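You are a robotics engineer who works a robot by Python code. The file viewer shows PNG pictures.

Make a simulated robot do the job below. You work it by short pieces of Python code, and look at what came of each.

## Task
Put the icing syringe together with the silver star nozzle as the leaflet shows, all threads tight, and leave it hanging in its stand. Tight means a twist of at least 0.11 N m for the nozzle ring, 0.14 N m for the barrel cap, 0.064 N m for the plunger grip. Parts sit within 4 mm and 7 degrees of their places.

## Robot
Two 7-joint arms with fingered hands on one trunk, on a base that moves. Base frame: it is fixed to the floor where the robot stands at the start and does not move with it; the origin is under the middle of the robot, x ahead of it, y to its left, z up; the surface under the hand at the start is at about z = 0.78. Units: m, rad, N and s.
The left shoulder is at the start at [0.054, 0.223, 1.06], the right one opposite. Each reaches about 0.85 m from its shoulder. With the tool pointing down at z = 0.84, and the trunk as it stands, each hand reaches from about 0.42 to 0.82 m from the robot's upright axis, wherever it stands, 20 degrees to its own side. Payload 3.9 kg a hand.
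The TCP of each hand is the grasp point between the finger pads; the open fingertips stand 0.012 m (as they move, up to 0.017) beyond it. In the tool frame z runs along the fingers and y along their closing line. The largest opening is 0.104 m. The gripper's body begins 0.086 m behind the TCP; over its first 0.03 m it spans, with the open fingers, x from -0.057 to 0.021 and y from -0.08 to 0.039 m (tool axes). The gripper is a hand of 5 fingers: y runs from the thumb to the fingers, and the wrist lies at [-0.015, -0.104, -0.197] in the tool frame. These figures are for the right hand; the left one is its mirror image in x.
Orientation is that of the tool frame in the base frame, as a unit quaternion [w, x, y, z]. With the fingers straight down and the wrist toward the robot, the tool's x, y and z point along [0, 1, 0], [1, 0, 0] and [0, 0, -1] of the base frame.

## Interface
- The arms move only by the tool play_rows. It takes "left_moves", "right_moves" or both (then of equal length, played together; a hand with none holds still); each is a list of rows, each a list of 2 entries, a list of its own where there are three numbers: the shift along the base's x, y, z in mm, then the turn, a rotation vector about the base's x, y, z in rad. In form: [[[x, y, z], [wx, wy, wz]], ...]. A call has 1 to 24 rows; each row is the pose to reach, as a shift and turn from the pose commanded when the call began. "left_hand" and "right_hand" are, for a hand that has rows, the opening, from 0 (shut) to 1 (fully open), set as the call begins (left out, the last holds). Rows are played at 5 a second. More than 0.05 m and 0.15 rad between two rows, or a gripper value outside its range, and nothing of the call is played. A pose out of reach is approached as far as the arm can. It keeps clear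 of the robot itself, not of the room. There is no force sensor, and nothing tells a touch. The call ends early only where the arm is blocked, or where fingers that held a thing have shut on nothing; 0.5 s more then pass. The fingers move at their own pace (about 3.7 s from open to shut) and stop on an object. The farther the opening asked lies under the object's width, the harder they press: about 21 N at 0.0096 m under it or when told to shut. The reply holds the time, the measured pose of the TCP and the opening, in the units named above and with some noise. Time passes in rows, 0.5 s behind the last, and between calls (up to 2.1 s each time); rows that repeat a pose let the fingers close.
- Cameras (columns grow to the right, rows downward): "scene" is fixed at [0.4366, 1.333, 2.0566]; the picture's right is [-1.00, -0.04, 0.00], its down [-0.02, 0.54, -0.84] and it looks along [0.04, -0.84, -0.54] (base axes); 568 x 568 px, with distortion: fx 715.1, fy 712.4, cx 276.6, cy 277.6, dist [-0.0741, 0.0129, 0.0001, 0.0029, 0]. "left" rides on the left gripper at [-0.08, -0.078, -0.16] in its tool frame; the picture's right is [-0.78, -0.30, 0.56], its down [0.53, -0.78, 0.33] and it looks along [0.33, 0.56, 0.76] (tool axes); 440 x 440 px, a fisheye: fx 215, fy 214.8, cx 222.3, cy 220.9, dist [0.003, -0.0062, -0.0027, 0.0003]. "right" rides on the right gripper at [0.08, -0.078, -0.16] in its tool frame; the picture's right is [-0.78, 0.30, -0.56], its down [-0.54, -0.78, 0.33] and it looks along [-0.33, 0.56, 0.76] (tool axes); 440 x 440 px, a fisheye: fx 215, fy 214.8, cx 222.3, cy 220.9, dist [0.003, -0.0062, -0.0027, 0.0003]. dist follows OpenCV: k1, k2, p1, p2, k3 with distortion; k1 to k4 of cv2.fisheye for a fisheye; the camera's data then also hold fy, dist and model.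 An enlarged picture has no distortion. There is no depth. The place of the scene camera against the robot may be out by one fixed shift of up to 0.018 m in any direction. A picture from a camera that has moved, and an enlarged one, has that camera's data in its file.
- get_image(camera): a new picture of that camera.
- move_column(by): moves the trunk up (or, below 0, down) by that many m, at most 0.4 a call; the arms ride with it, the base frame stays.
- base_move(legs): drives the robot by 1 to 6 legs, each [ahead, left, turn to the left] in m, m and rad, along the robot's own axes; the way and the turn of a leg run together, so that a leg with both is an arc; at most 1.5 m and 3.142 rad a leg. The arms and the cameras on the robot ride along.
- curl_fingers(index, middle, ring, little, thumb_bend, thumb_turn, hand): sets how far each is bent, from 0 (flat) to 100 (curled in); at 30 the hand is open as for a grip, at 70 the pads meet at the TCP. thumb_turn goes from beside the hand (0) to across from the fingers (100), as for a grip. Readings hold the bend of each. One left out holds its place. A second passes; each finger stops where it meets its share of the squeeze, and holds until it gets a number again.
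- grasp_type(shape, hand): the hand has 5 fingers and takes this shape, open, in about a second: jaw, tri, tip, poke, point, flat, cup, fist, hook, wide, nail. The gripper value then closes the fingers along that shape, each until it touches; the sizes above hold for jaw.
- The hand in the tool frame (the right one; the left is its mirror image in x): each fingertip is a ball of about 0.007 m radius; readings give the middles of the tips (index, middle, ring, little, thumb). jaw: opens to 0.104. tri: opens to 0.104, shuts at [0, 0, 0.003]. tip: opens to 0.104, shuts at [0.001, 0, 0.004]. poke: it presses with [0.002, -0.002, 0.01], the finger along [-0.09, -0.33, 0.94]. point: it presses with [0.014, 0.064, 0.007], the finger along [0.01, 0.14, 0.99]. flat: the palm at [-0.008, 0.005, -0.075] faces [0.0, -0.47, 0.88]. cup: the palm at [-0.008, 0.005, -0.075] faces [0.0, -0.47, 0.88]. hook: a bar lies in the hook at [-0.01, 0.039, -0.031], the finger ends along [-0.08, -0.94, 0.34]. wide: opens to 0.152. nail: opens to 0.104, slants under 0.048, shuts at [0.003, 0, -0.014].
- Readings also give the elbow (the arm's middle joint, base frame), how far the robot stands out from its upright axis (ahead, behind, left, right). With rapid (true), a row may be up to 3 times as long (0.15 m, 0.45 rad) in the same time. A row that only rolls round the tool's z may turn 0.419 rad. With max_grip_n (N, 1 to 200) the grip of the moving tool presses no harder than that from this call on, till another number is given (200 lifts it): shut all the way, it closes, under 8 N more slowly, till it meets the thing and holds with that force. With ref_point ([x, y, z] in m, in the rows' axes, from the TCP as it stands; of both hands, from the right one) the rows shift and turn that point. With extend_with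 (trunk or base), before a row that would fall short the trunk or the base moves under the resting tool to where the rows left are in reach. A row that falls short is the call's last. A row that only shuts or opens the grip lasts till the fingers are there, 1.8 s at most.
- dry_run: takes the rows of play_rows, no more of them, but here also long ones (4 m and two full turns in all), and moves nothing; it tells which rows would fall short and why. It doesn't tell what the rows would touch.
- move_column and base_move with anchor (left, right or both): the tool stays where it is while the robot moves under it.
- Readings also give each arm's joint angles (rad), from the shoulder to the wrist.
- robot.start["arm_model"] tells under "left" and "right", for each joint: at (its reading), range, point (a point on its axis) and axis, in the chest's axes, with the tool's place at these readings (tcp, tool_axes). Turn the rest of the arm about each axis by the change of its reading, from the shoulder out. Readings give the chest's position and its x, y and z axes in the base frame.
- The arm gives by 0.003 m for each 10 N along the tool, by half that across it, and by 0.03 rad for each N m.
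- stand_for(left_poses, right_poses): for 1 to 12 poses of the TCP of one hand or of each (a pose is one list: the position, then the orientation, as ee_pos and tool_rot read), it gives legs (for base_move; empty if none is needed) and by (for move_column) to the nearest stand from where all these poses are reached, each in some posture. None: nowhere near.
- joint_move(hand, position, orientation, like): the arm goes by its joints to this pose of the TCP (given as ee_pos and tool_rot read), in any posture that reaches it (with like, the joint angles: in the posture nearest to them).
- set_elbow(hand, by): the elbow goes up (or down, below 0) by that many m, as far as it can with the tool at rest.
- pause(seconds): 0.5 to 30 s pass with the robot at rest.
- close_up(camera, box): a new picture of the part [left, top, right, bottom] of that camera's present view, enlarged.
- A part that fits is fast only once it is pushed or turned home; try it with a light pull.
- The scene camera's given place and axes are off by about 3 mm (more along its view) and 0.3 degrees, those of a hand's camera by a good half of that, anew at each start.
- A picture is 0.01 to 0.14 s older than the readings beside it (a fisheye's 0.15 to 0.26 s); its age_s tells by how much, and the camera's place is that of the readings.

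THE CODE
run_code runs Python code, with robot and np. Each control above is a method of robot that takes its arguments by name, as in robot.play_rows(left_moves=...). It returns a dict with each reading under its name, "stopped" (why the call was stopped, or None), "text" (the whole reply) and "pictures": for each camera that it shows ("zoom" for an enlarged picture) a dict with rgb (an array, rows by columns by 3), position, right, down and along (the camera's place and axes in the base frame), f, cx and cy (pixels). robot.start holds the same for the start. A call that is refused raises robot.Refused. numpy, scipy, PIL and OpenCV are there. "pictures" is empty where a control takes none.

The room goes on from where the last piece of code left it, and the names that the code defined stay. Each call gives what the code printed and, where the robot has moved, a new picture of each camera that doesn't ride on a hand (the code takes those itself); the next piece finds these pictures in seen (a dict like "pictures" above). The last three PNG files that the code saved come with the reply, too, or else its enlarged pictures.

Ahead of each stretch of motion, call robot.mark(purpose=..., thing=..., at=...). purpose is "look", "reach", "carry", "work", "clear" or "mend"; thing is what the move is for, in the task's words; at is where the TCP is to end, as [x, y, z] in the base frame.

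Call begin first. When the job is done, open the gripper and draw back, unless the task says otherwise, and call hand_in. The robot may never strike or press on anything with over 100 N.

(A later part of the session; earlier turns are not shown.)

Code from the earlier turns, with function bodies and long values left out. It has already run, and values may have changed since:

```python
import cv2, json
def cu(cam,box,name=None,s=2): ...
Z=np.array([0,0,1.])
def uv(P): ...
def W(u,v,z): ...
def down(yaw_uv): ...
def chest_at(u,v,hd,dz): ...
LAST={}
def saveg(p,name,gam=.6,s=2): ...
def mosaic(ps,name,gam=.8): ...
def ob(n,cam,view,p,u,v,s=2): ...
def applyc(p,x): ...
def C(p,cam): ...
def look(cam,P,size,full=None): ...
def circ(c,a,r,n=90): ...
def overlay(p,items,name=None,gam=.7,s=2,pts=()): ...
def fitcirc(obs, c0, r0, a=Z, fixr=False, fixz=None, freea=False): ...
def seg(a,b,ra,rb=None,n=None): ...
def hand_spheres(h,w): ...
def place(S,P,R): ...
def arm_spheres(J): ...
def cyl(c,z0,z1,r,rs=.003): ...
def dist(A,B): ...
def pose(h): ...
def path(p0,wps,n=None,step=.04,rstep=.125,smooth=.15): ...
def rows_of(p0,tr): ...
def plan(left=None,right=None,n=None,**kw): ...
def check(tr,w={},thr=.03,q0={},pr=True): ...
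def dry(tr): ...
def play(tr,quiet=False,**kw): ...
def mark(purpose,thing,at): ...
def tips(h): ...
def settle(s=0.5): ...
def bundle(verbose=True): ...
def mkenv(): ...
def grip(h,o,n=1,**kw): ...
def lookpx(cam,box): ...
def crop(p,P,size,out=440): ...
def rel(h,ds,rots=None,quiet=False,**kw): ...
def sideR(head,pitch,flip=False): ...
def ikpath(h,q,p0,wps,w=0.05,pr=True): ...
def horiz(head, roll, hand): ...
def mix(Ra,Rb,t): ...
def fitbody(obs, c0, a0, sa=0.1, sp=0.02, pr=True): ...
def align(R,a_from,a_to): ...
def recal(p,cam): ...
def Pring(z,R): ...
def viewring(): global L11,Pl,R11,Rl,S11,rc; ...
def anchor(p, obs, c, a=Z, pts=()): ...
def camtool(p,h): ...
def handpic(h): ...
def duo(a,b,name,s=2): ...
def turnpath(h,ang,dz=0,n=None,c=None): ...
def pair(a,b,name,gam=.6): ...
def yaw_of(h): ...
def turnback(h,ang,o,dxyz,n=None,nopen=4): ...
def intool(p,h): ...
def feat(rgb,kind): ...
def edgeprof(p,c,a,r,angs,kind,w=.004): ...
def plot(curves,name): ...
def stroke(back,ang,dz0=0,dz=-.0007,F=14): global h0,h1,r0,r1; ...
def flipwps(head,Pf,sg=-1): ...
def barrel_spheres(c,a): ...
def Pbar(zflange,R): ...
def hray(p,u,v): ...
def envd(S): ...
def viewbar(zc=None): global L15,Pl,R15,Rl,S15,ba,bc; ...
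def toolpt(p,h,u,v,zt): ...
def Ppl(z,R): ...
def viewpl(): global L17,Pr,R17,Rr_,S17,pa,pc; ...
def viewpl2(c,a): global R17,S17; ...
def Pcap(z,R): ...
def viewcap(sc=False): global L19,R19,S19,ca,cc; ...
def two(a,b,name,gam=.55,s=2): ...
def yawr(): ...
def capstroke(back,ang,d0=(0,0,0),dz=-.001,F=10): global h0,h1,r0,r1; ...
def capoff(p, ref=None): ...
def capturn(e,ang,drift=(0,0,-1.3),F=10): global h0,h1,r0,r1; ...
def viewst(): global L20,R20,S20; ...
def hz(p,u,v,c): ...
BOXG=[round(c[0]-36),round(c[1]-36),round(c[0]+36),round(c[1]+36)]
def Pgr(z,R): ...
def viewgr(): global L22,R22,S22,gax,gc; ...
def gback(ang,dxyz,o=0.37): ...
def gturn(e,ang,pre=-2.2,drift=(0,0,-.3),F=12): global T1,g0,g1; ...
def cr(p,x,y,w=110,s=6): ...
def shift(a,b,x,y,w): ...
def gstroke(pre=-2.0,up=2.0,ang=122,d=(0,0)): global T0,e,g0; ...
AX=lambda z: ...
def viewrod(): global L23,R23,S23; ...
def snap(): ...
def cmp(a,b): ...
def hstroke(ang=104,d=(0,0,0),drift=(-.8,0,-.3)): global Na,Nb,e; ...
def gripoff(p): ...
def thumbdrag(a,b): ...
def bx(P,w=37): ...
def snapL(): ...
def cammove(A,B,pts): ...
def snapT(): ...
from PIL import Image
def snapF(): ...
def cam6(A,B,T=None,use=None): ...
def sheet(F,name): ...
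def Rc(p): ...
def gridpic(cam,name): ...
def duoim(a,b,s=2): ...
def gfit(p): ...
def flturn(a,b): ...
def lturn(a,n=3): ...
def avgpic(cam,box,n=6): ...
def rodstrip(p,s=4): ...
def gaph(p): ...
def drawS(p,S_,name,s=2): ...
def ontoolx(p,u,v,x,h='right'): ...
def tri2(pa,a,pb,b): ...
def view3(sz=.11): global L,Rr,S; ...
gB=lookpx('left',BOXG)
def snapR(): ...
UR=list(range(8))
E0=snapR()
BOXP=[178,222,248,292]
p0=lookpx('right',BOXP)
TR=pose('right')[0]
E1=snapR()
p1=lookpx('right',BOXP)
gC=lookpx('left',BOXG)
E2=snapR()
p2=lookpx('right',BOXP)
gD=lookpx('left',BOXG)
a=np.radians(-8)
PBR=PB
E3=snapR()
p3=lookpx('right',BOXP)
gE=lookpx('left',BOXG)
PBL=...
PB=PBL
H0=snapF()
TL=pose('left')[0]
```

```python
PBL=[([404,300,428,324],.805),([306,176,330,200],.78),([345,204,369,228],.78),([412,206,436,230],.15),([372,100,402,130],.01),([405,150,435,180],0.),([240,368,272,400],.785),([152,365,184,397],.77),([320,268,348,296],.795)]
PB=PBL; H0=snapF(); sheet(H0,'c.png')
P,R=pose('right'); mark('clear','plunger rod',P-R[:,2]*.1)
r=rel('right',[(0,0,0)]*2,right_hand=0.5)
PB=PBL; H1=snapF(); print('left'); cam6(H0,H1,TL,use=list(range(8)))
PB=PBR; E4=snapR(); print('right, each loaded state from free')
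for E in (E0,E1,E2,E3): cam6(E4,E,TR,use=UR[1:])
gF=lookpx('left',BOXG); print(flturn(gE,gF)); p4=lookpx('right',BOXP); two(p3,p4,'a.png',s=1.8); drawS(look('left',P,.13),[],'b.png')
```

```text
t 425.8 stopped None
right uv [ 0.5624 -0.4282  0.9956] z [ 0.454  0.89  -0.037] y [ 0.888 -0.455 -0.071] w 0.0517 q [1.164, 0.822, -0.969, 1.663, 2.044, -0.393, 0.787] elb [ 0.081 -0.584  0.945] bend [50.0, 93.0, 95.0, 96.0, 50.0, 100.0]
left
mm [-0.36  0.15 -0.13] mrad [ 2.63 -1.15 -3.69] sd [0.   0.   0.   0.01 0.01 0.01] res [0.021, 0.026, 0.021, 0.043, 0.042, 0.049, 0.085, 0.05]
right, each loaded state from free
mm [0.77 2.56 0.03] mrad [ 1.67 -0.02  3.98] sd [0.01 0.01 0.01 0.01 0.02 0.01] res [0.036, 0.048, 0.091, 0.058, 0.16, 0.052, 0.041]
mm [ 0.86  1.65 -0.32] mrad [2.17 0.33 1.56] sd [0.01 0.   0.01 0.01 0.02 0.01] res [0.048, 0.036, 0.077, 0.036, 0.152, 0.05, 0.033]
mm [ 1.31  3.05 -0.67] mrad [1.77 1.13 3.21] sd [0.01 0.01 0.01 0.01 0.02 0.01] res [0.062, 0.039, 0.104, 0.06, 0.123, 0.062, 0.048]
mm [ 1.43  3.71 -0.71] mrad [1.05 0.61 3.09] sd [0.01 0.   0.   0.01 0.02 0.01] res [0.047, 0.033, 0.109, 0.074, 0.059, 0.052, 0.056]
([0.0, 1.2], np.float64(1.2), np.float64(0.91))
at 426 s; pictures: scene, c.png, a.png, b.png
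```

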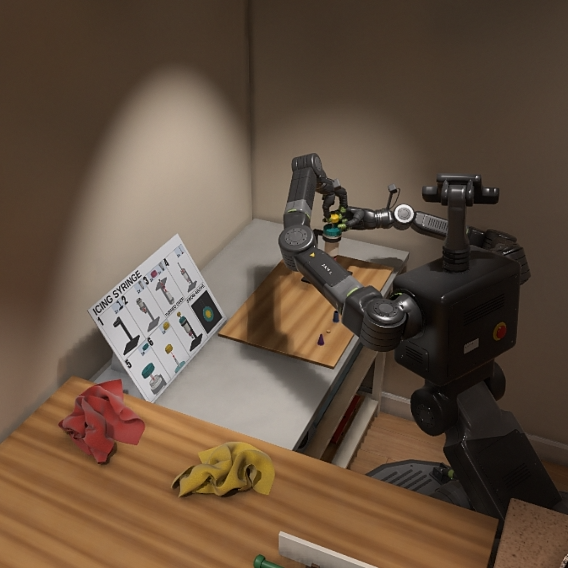

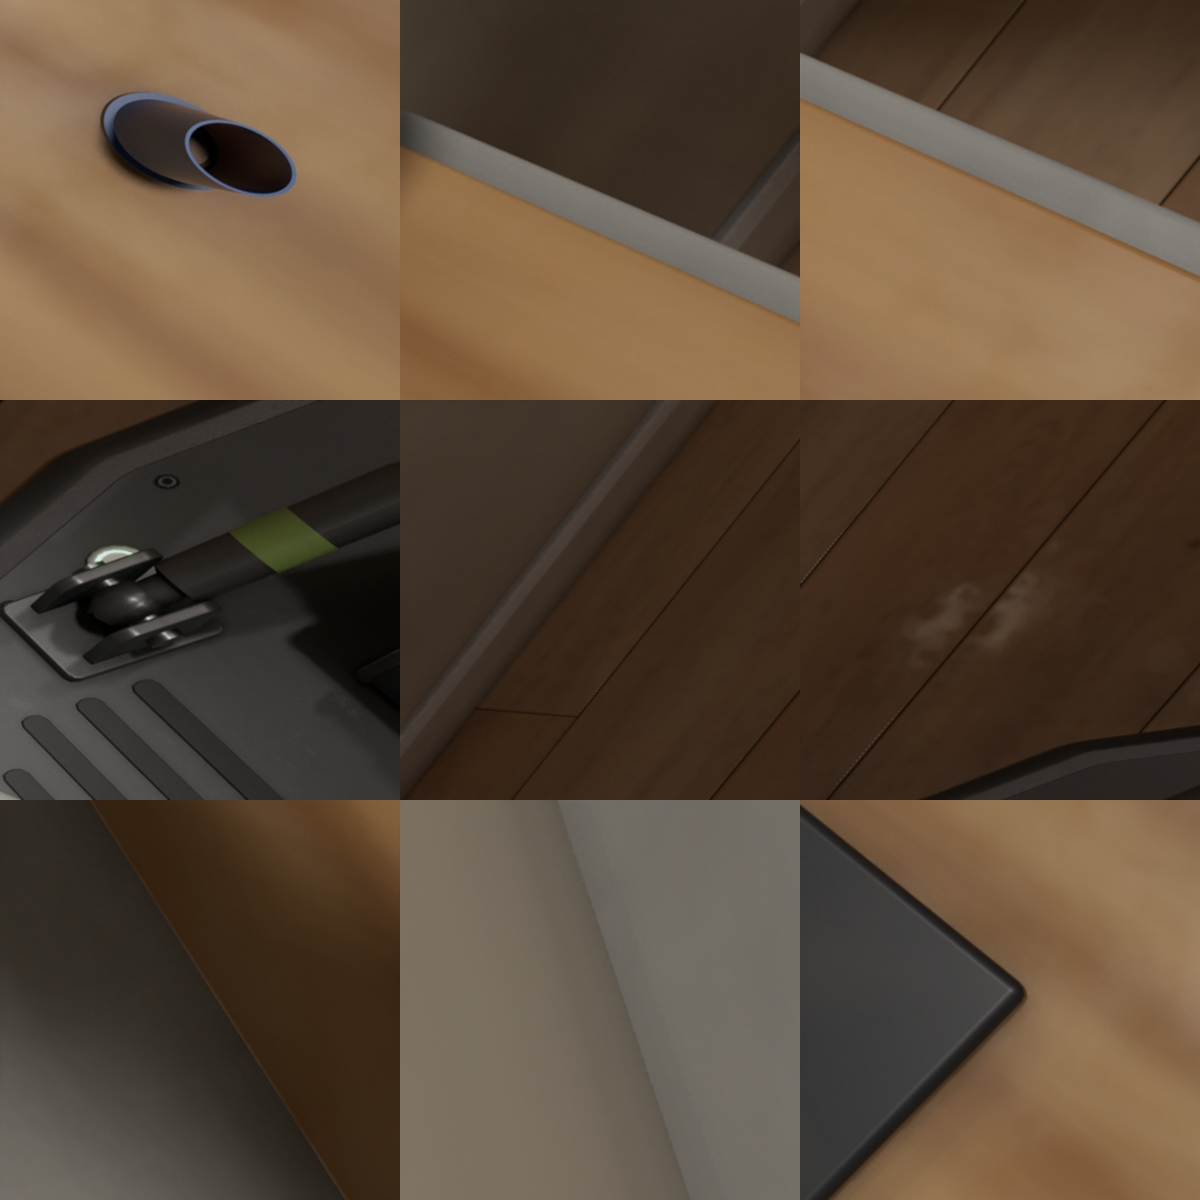

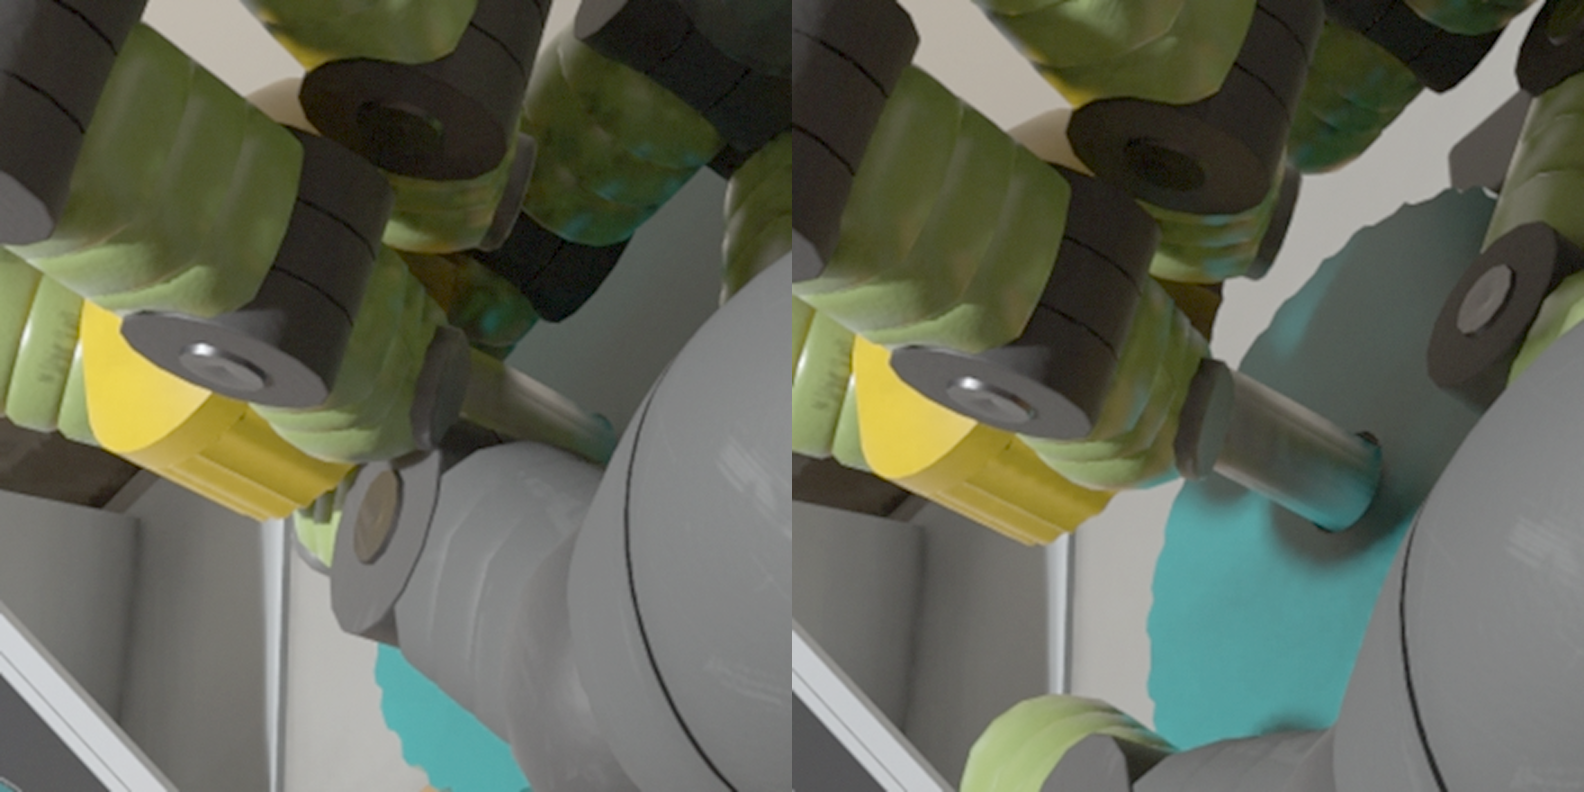

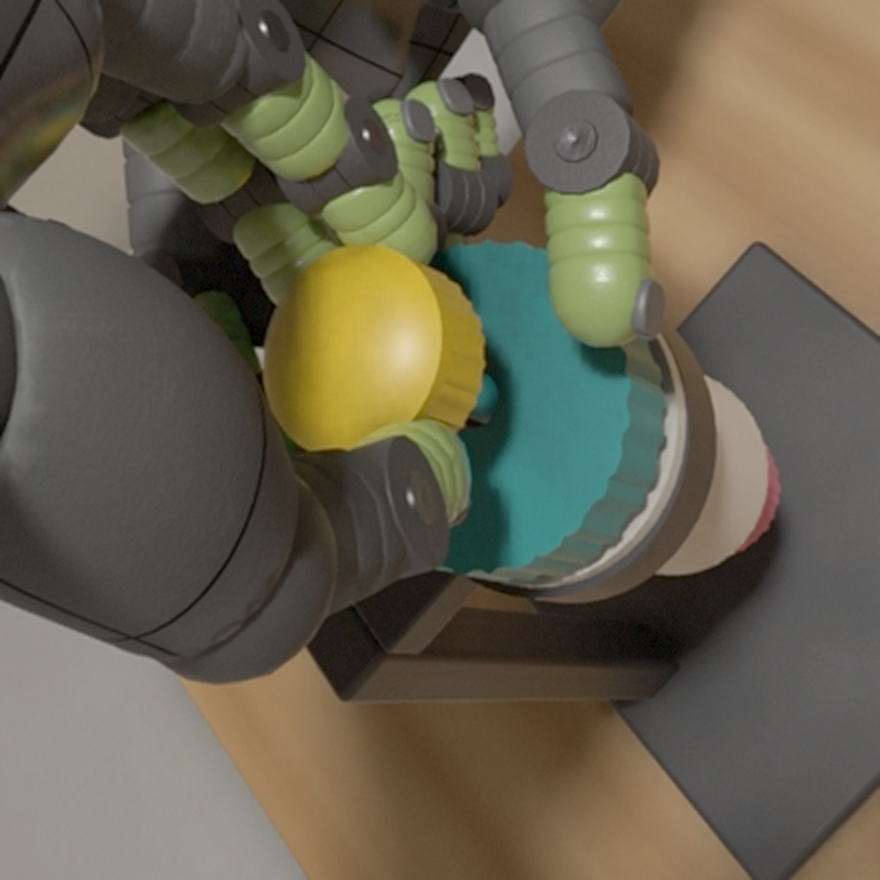

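```python
P,R=pose('right'); PE=W(0.47,-0.50,1.01)
tr=plan(right=[(P-R[:,2]*.055,R,.018),(PE,sideR(42,5),.035)]); check(tr,{'right':.052},thr=.06); dry(tr)
P2,R2=pose('left'); trl=plan(left=[(P2+Z*.06,R2,.025),(W(0.55,-0.27,1.10),down(-60),.04)]); check(trl,{'left':.045},thr=.06); dry(trl)
```

```text
rows 8 ikerr 0.0000 {('right', 'standring'): (0.0156, 0), ('right', 'post'): (0.0285, 0), ('right', 'rod'): (0.0213, 0), ('right', 'barrel'): (0.0062, 0), ('right', 'cap'): (-0.0014, 0), ('right', 'wall'): (0.0541, 3), 'LR': (0.0096, 0)} {'right': [0.84, 1.17, -0.68, 2.05, 0.94, -0.27, 1.89]}
every row is in reach
right fingertips at the last pose, as now bent (base frame): [[0.264, -0.67, 1.008], [0.203, -0.653, 1.004], [0.192, -0.654, 0.988], [0.186, -0.655, 0.978], [0.241, -0.607, 1.009]]
rows 12 ikerr 0.0000 {('left', 'rod'): (0.0152, 0), ('left', 'barrel'): (0.0465, 0), ('left', 'cap'): (0.0409, 0), 'LR': (0.0181, 0)} {'left': [2.15, 0.56, -1.38, 1.69, 1.59, -1.43, 0.68]}
every row is in reach
left fingertips at the last pose, as now bent (base frame): [[0.405, -0.475, 1.09], [0.421, -0.474, 1.089], [0.436, -0.45, 1.159], [0.447, -0.446, 1.163], [0.409, -0.438, 1.092]]
at 426 s; pictures: scene
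```

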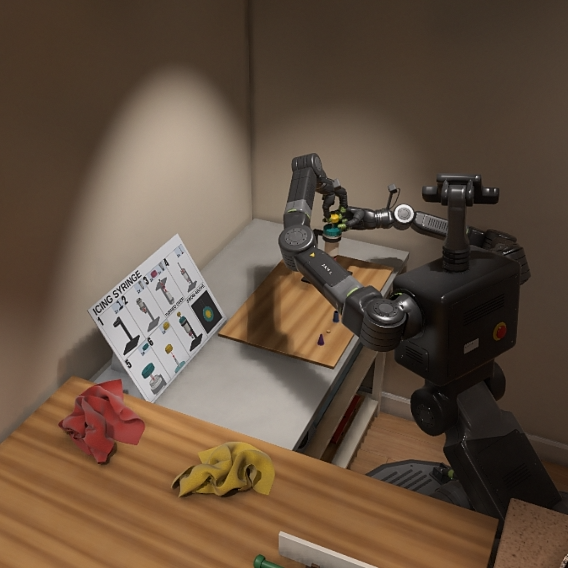

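```python
mark('clear','plunger rod',PE); r=play(tr)
if not r['stopped']:
    P2,R2=pose('left'); PL=W(0.55,-0.29,1.10)
    pre=[(P2+Z*.004,R2),(P2+Z*.007,R2),(P2+Z*.008,R2)]
    trl={'left':pre+path(pre[-1],[(P2+Z*.075,R2,.022),(PL+Z*.008,down(-85),.04)])}; check(trl,{'left':.05},thr=.06)
    mark('clear','plunger grip',PL); play(trl,left_hand=0.55); settle(1.5)
    S=look('scene',W(.563,-.426,.905),.32); drawS(S,[],'a.png'); Rr=look('right',W(.563,-.426,.96),.2); drawS(Rr,[],'b.png'); L=look('left',W(.563,-.426,.92),.3); drawS(L,[],'c.png')
```

```text
t 428.2 stopped None
right uv [ 0.4709 -0.4995  1.0059] z [ 0.745  0.662 -0.08 ] y [ 0.664 -0.747 -0.001] w 0.0518 q [1.88, 1.269, -1.93, 2.054, 2.405, 0.223, 0.653] elb [-0.035 -0.607  1.071] bend [50.0, 93.0, 95.0, 96.0, 50.0, 100.0]
 err mm [ 0.9  0.5 -4.1] mrad [ 5. -5. -6.]
rows 12 ikerr 0.0000 {('left', 'standring'): (0.0501, 0), ('left', 'rod'): (0.0126, 0), ('left', 'barrel'): (0.0324, 0), ('left', 'cap'): (0.0264, 0)} {'left': [2.05, 0.5, -1.26, 1.5, 1.76, -1.41, 0.14]}
t 431.3 stopped None
left uv [ 0.5512 -0.2894  1.1054] z [-0.006  0.009 -1.   ] y [ 0.093 -0.996 -0.009] w 0.0566 q [2.049, 0.503, -1.258, 1.503, 1.759, -1.412, 0.152] elb [0.556 0.083 1.163] bend [48.0, 48.0, 95.0, 96.0, 49.0, 100.0]
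 err mm [ 1.2  0.6 -2.6] mrad [9. 6. 6.]
at 433 s; pictures: scene, a.png, b.png, c.png
```

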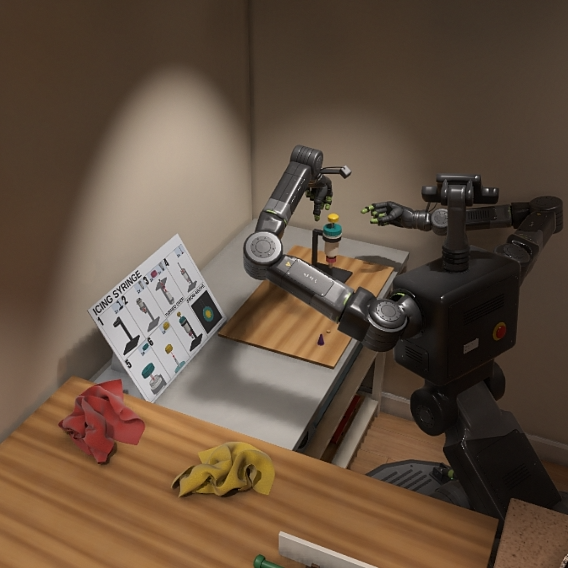

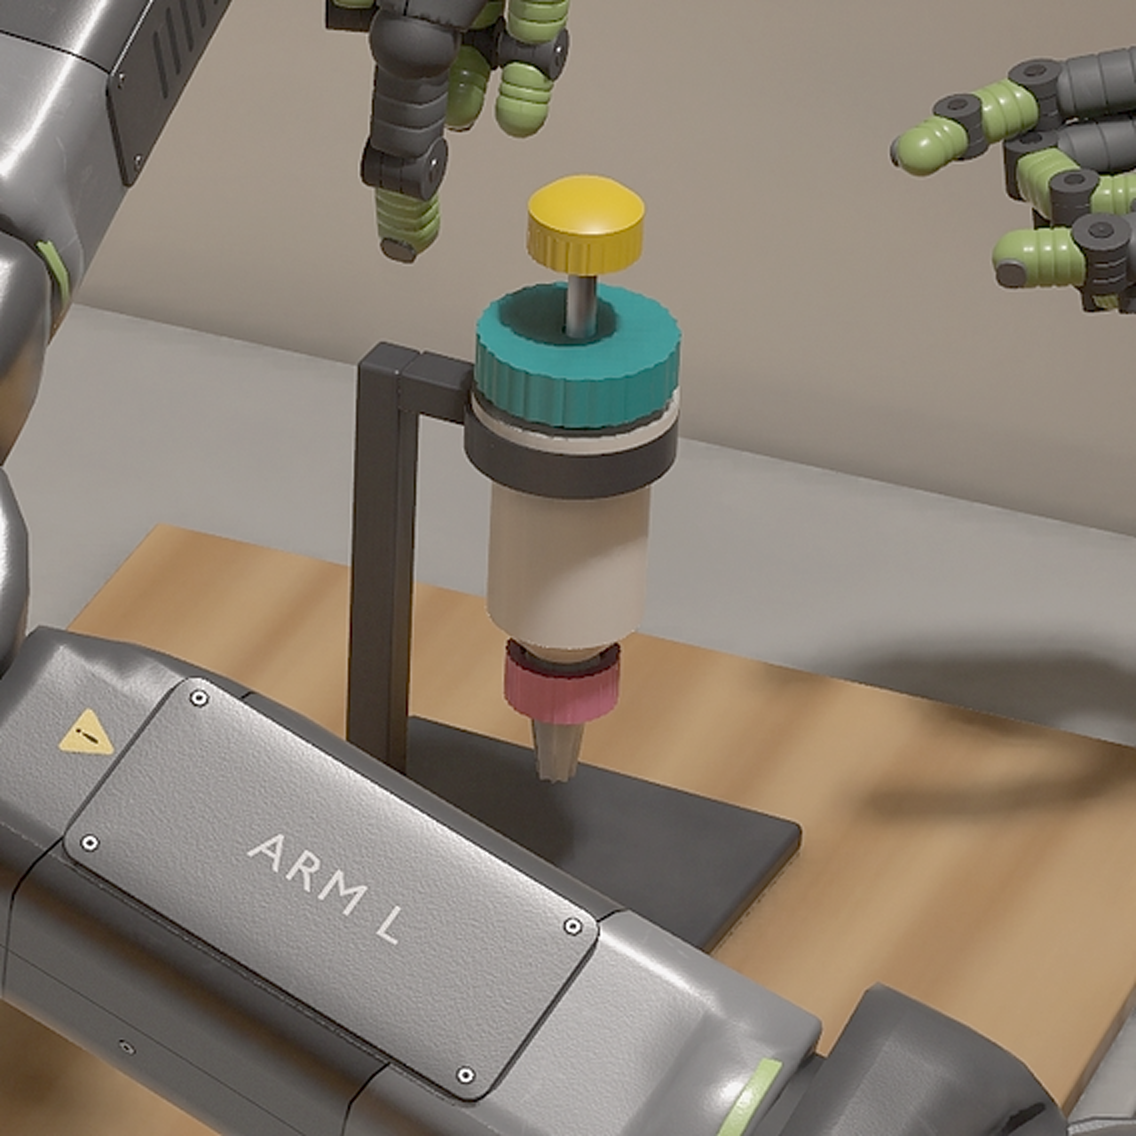

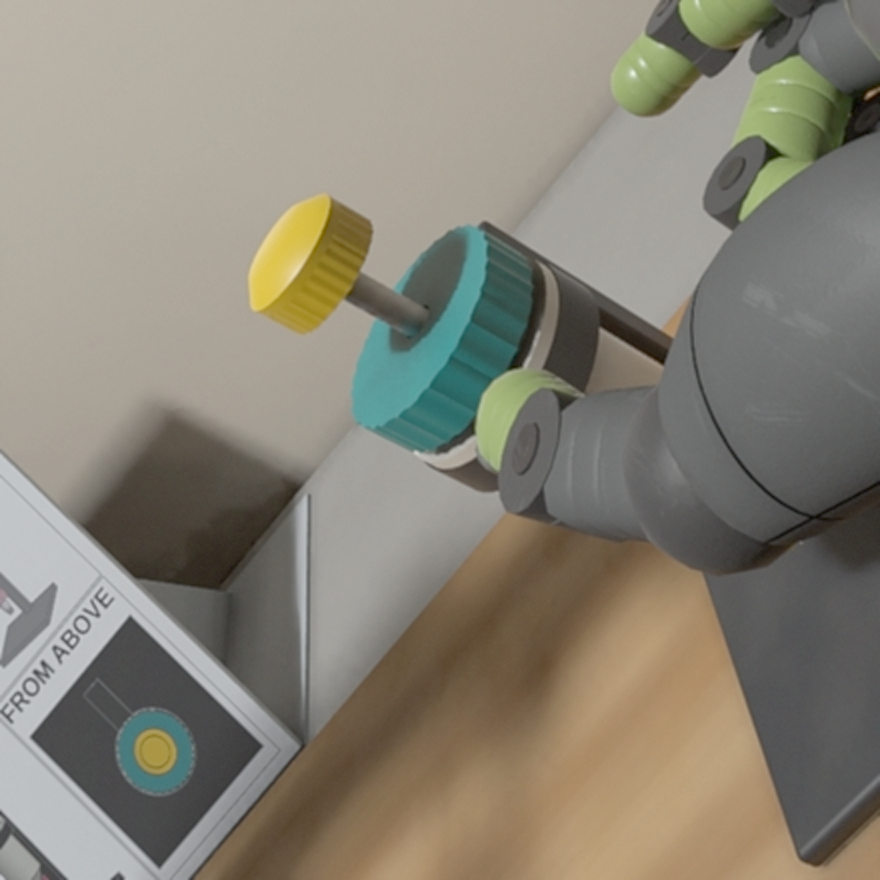

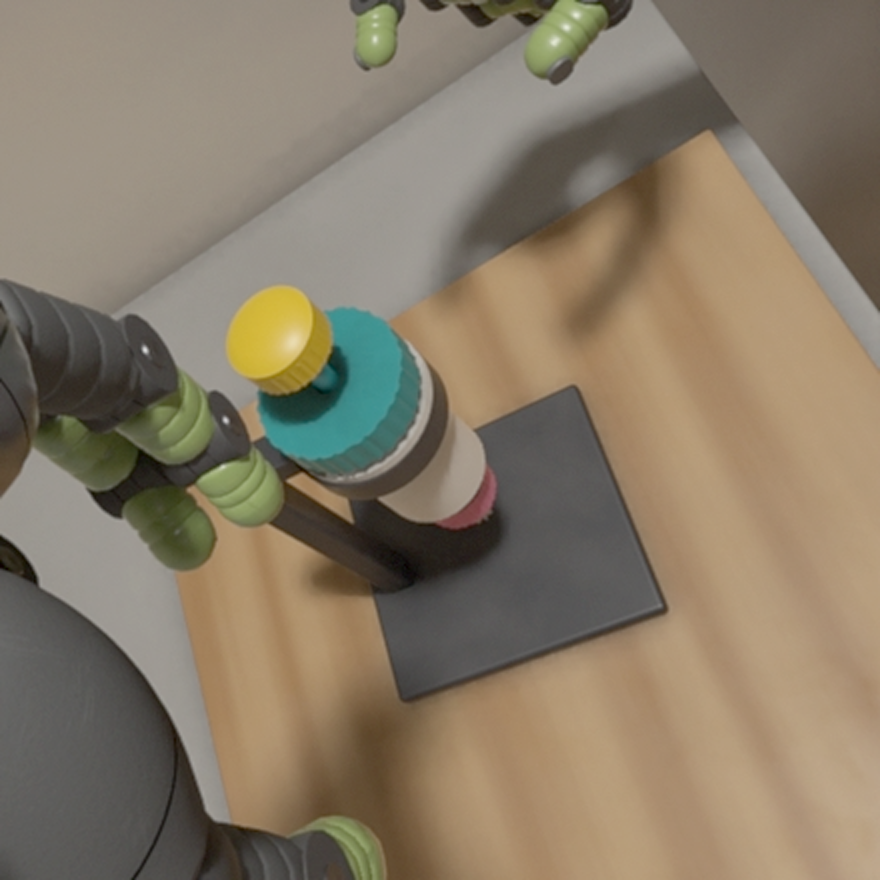

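```python
s0=robot.start['pictures']['scene']; s1=robot.get_image(camera='scene')['pictures']['scene']
Image.fromarray(np.hstack([cv2.resize(p['rgb'],None,fx=1.7,fy=1.7,interpolation=cv2.INTER_CUBIC) for p in (s0,s1)])).save('a.png')
c=tri2(S,(579,330),Rr,(418,325))[0]; print(uv(c))
prof=[(0,.0283),(.026,.016),(.039,.016),(-.0325,.030),(-.105,.0165),(-.120,.0165),(-.146,.005)]
overlay(S,[(c,Z,prof)],'b.png'); overlay(L,[(c,Z,prof)],'c.png')
```

```text
[ 0.5634 -0.4268  0.9827]
at 433 s; pictures: a.png, b.png, c.png
```

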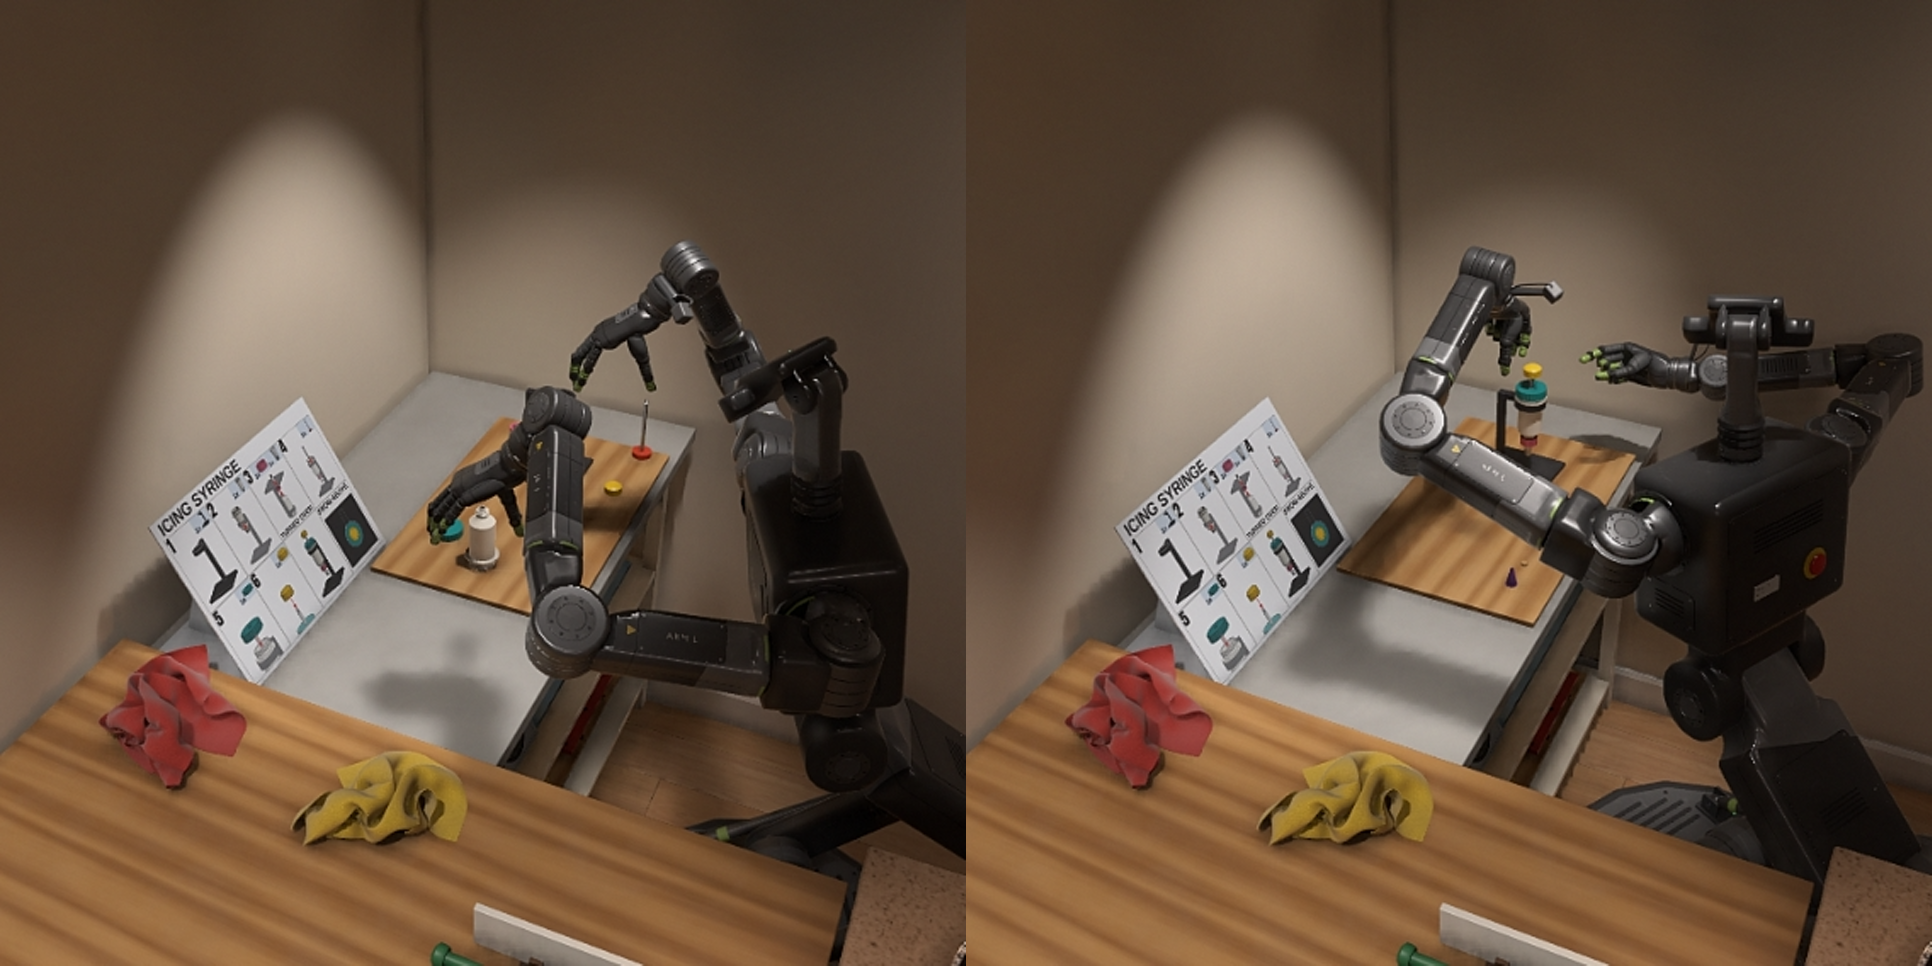

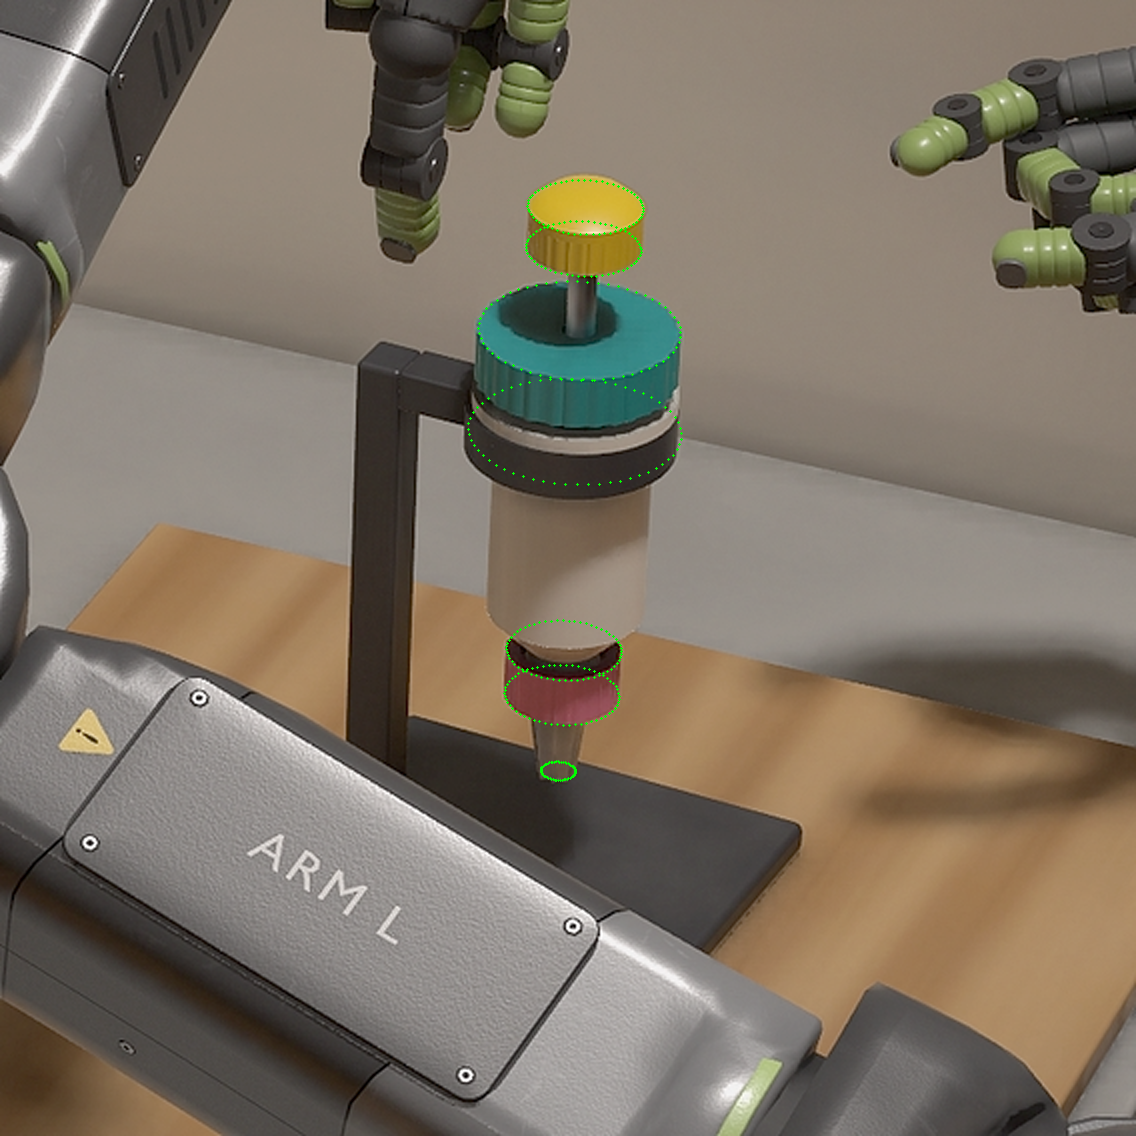

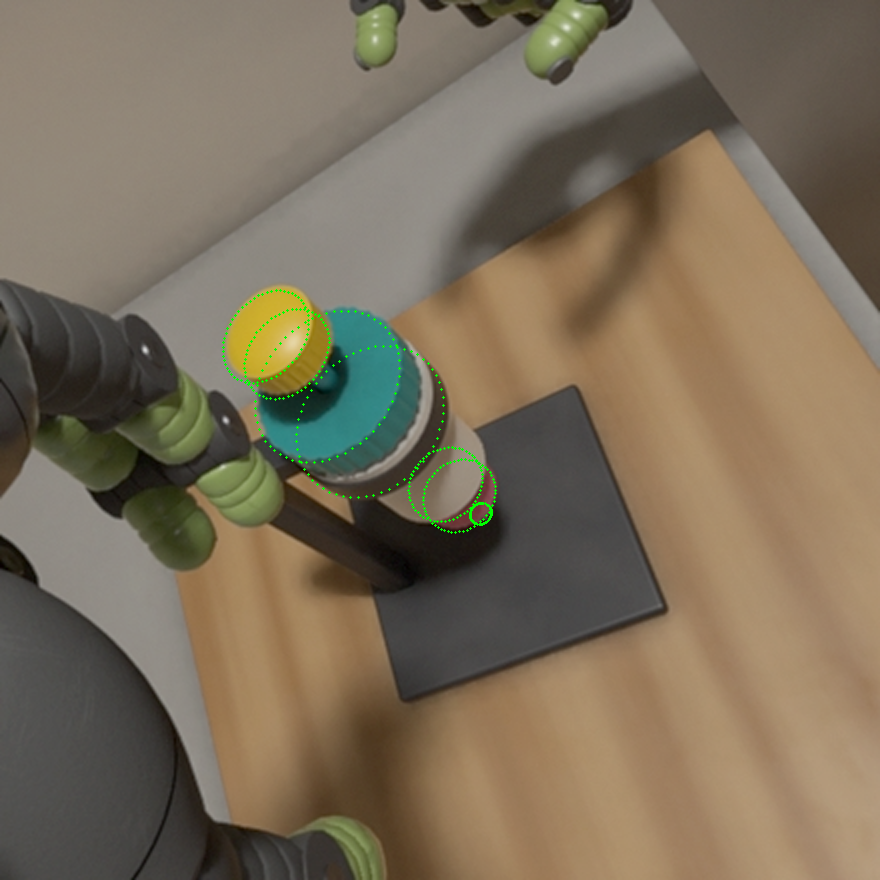

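Request:
hand_in()

```text
Handed in.
```

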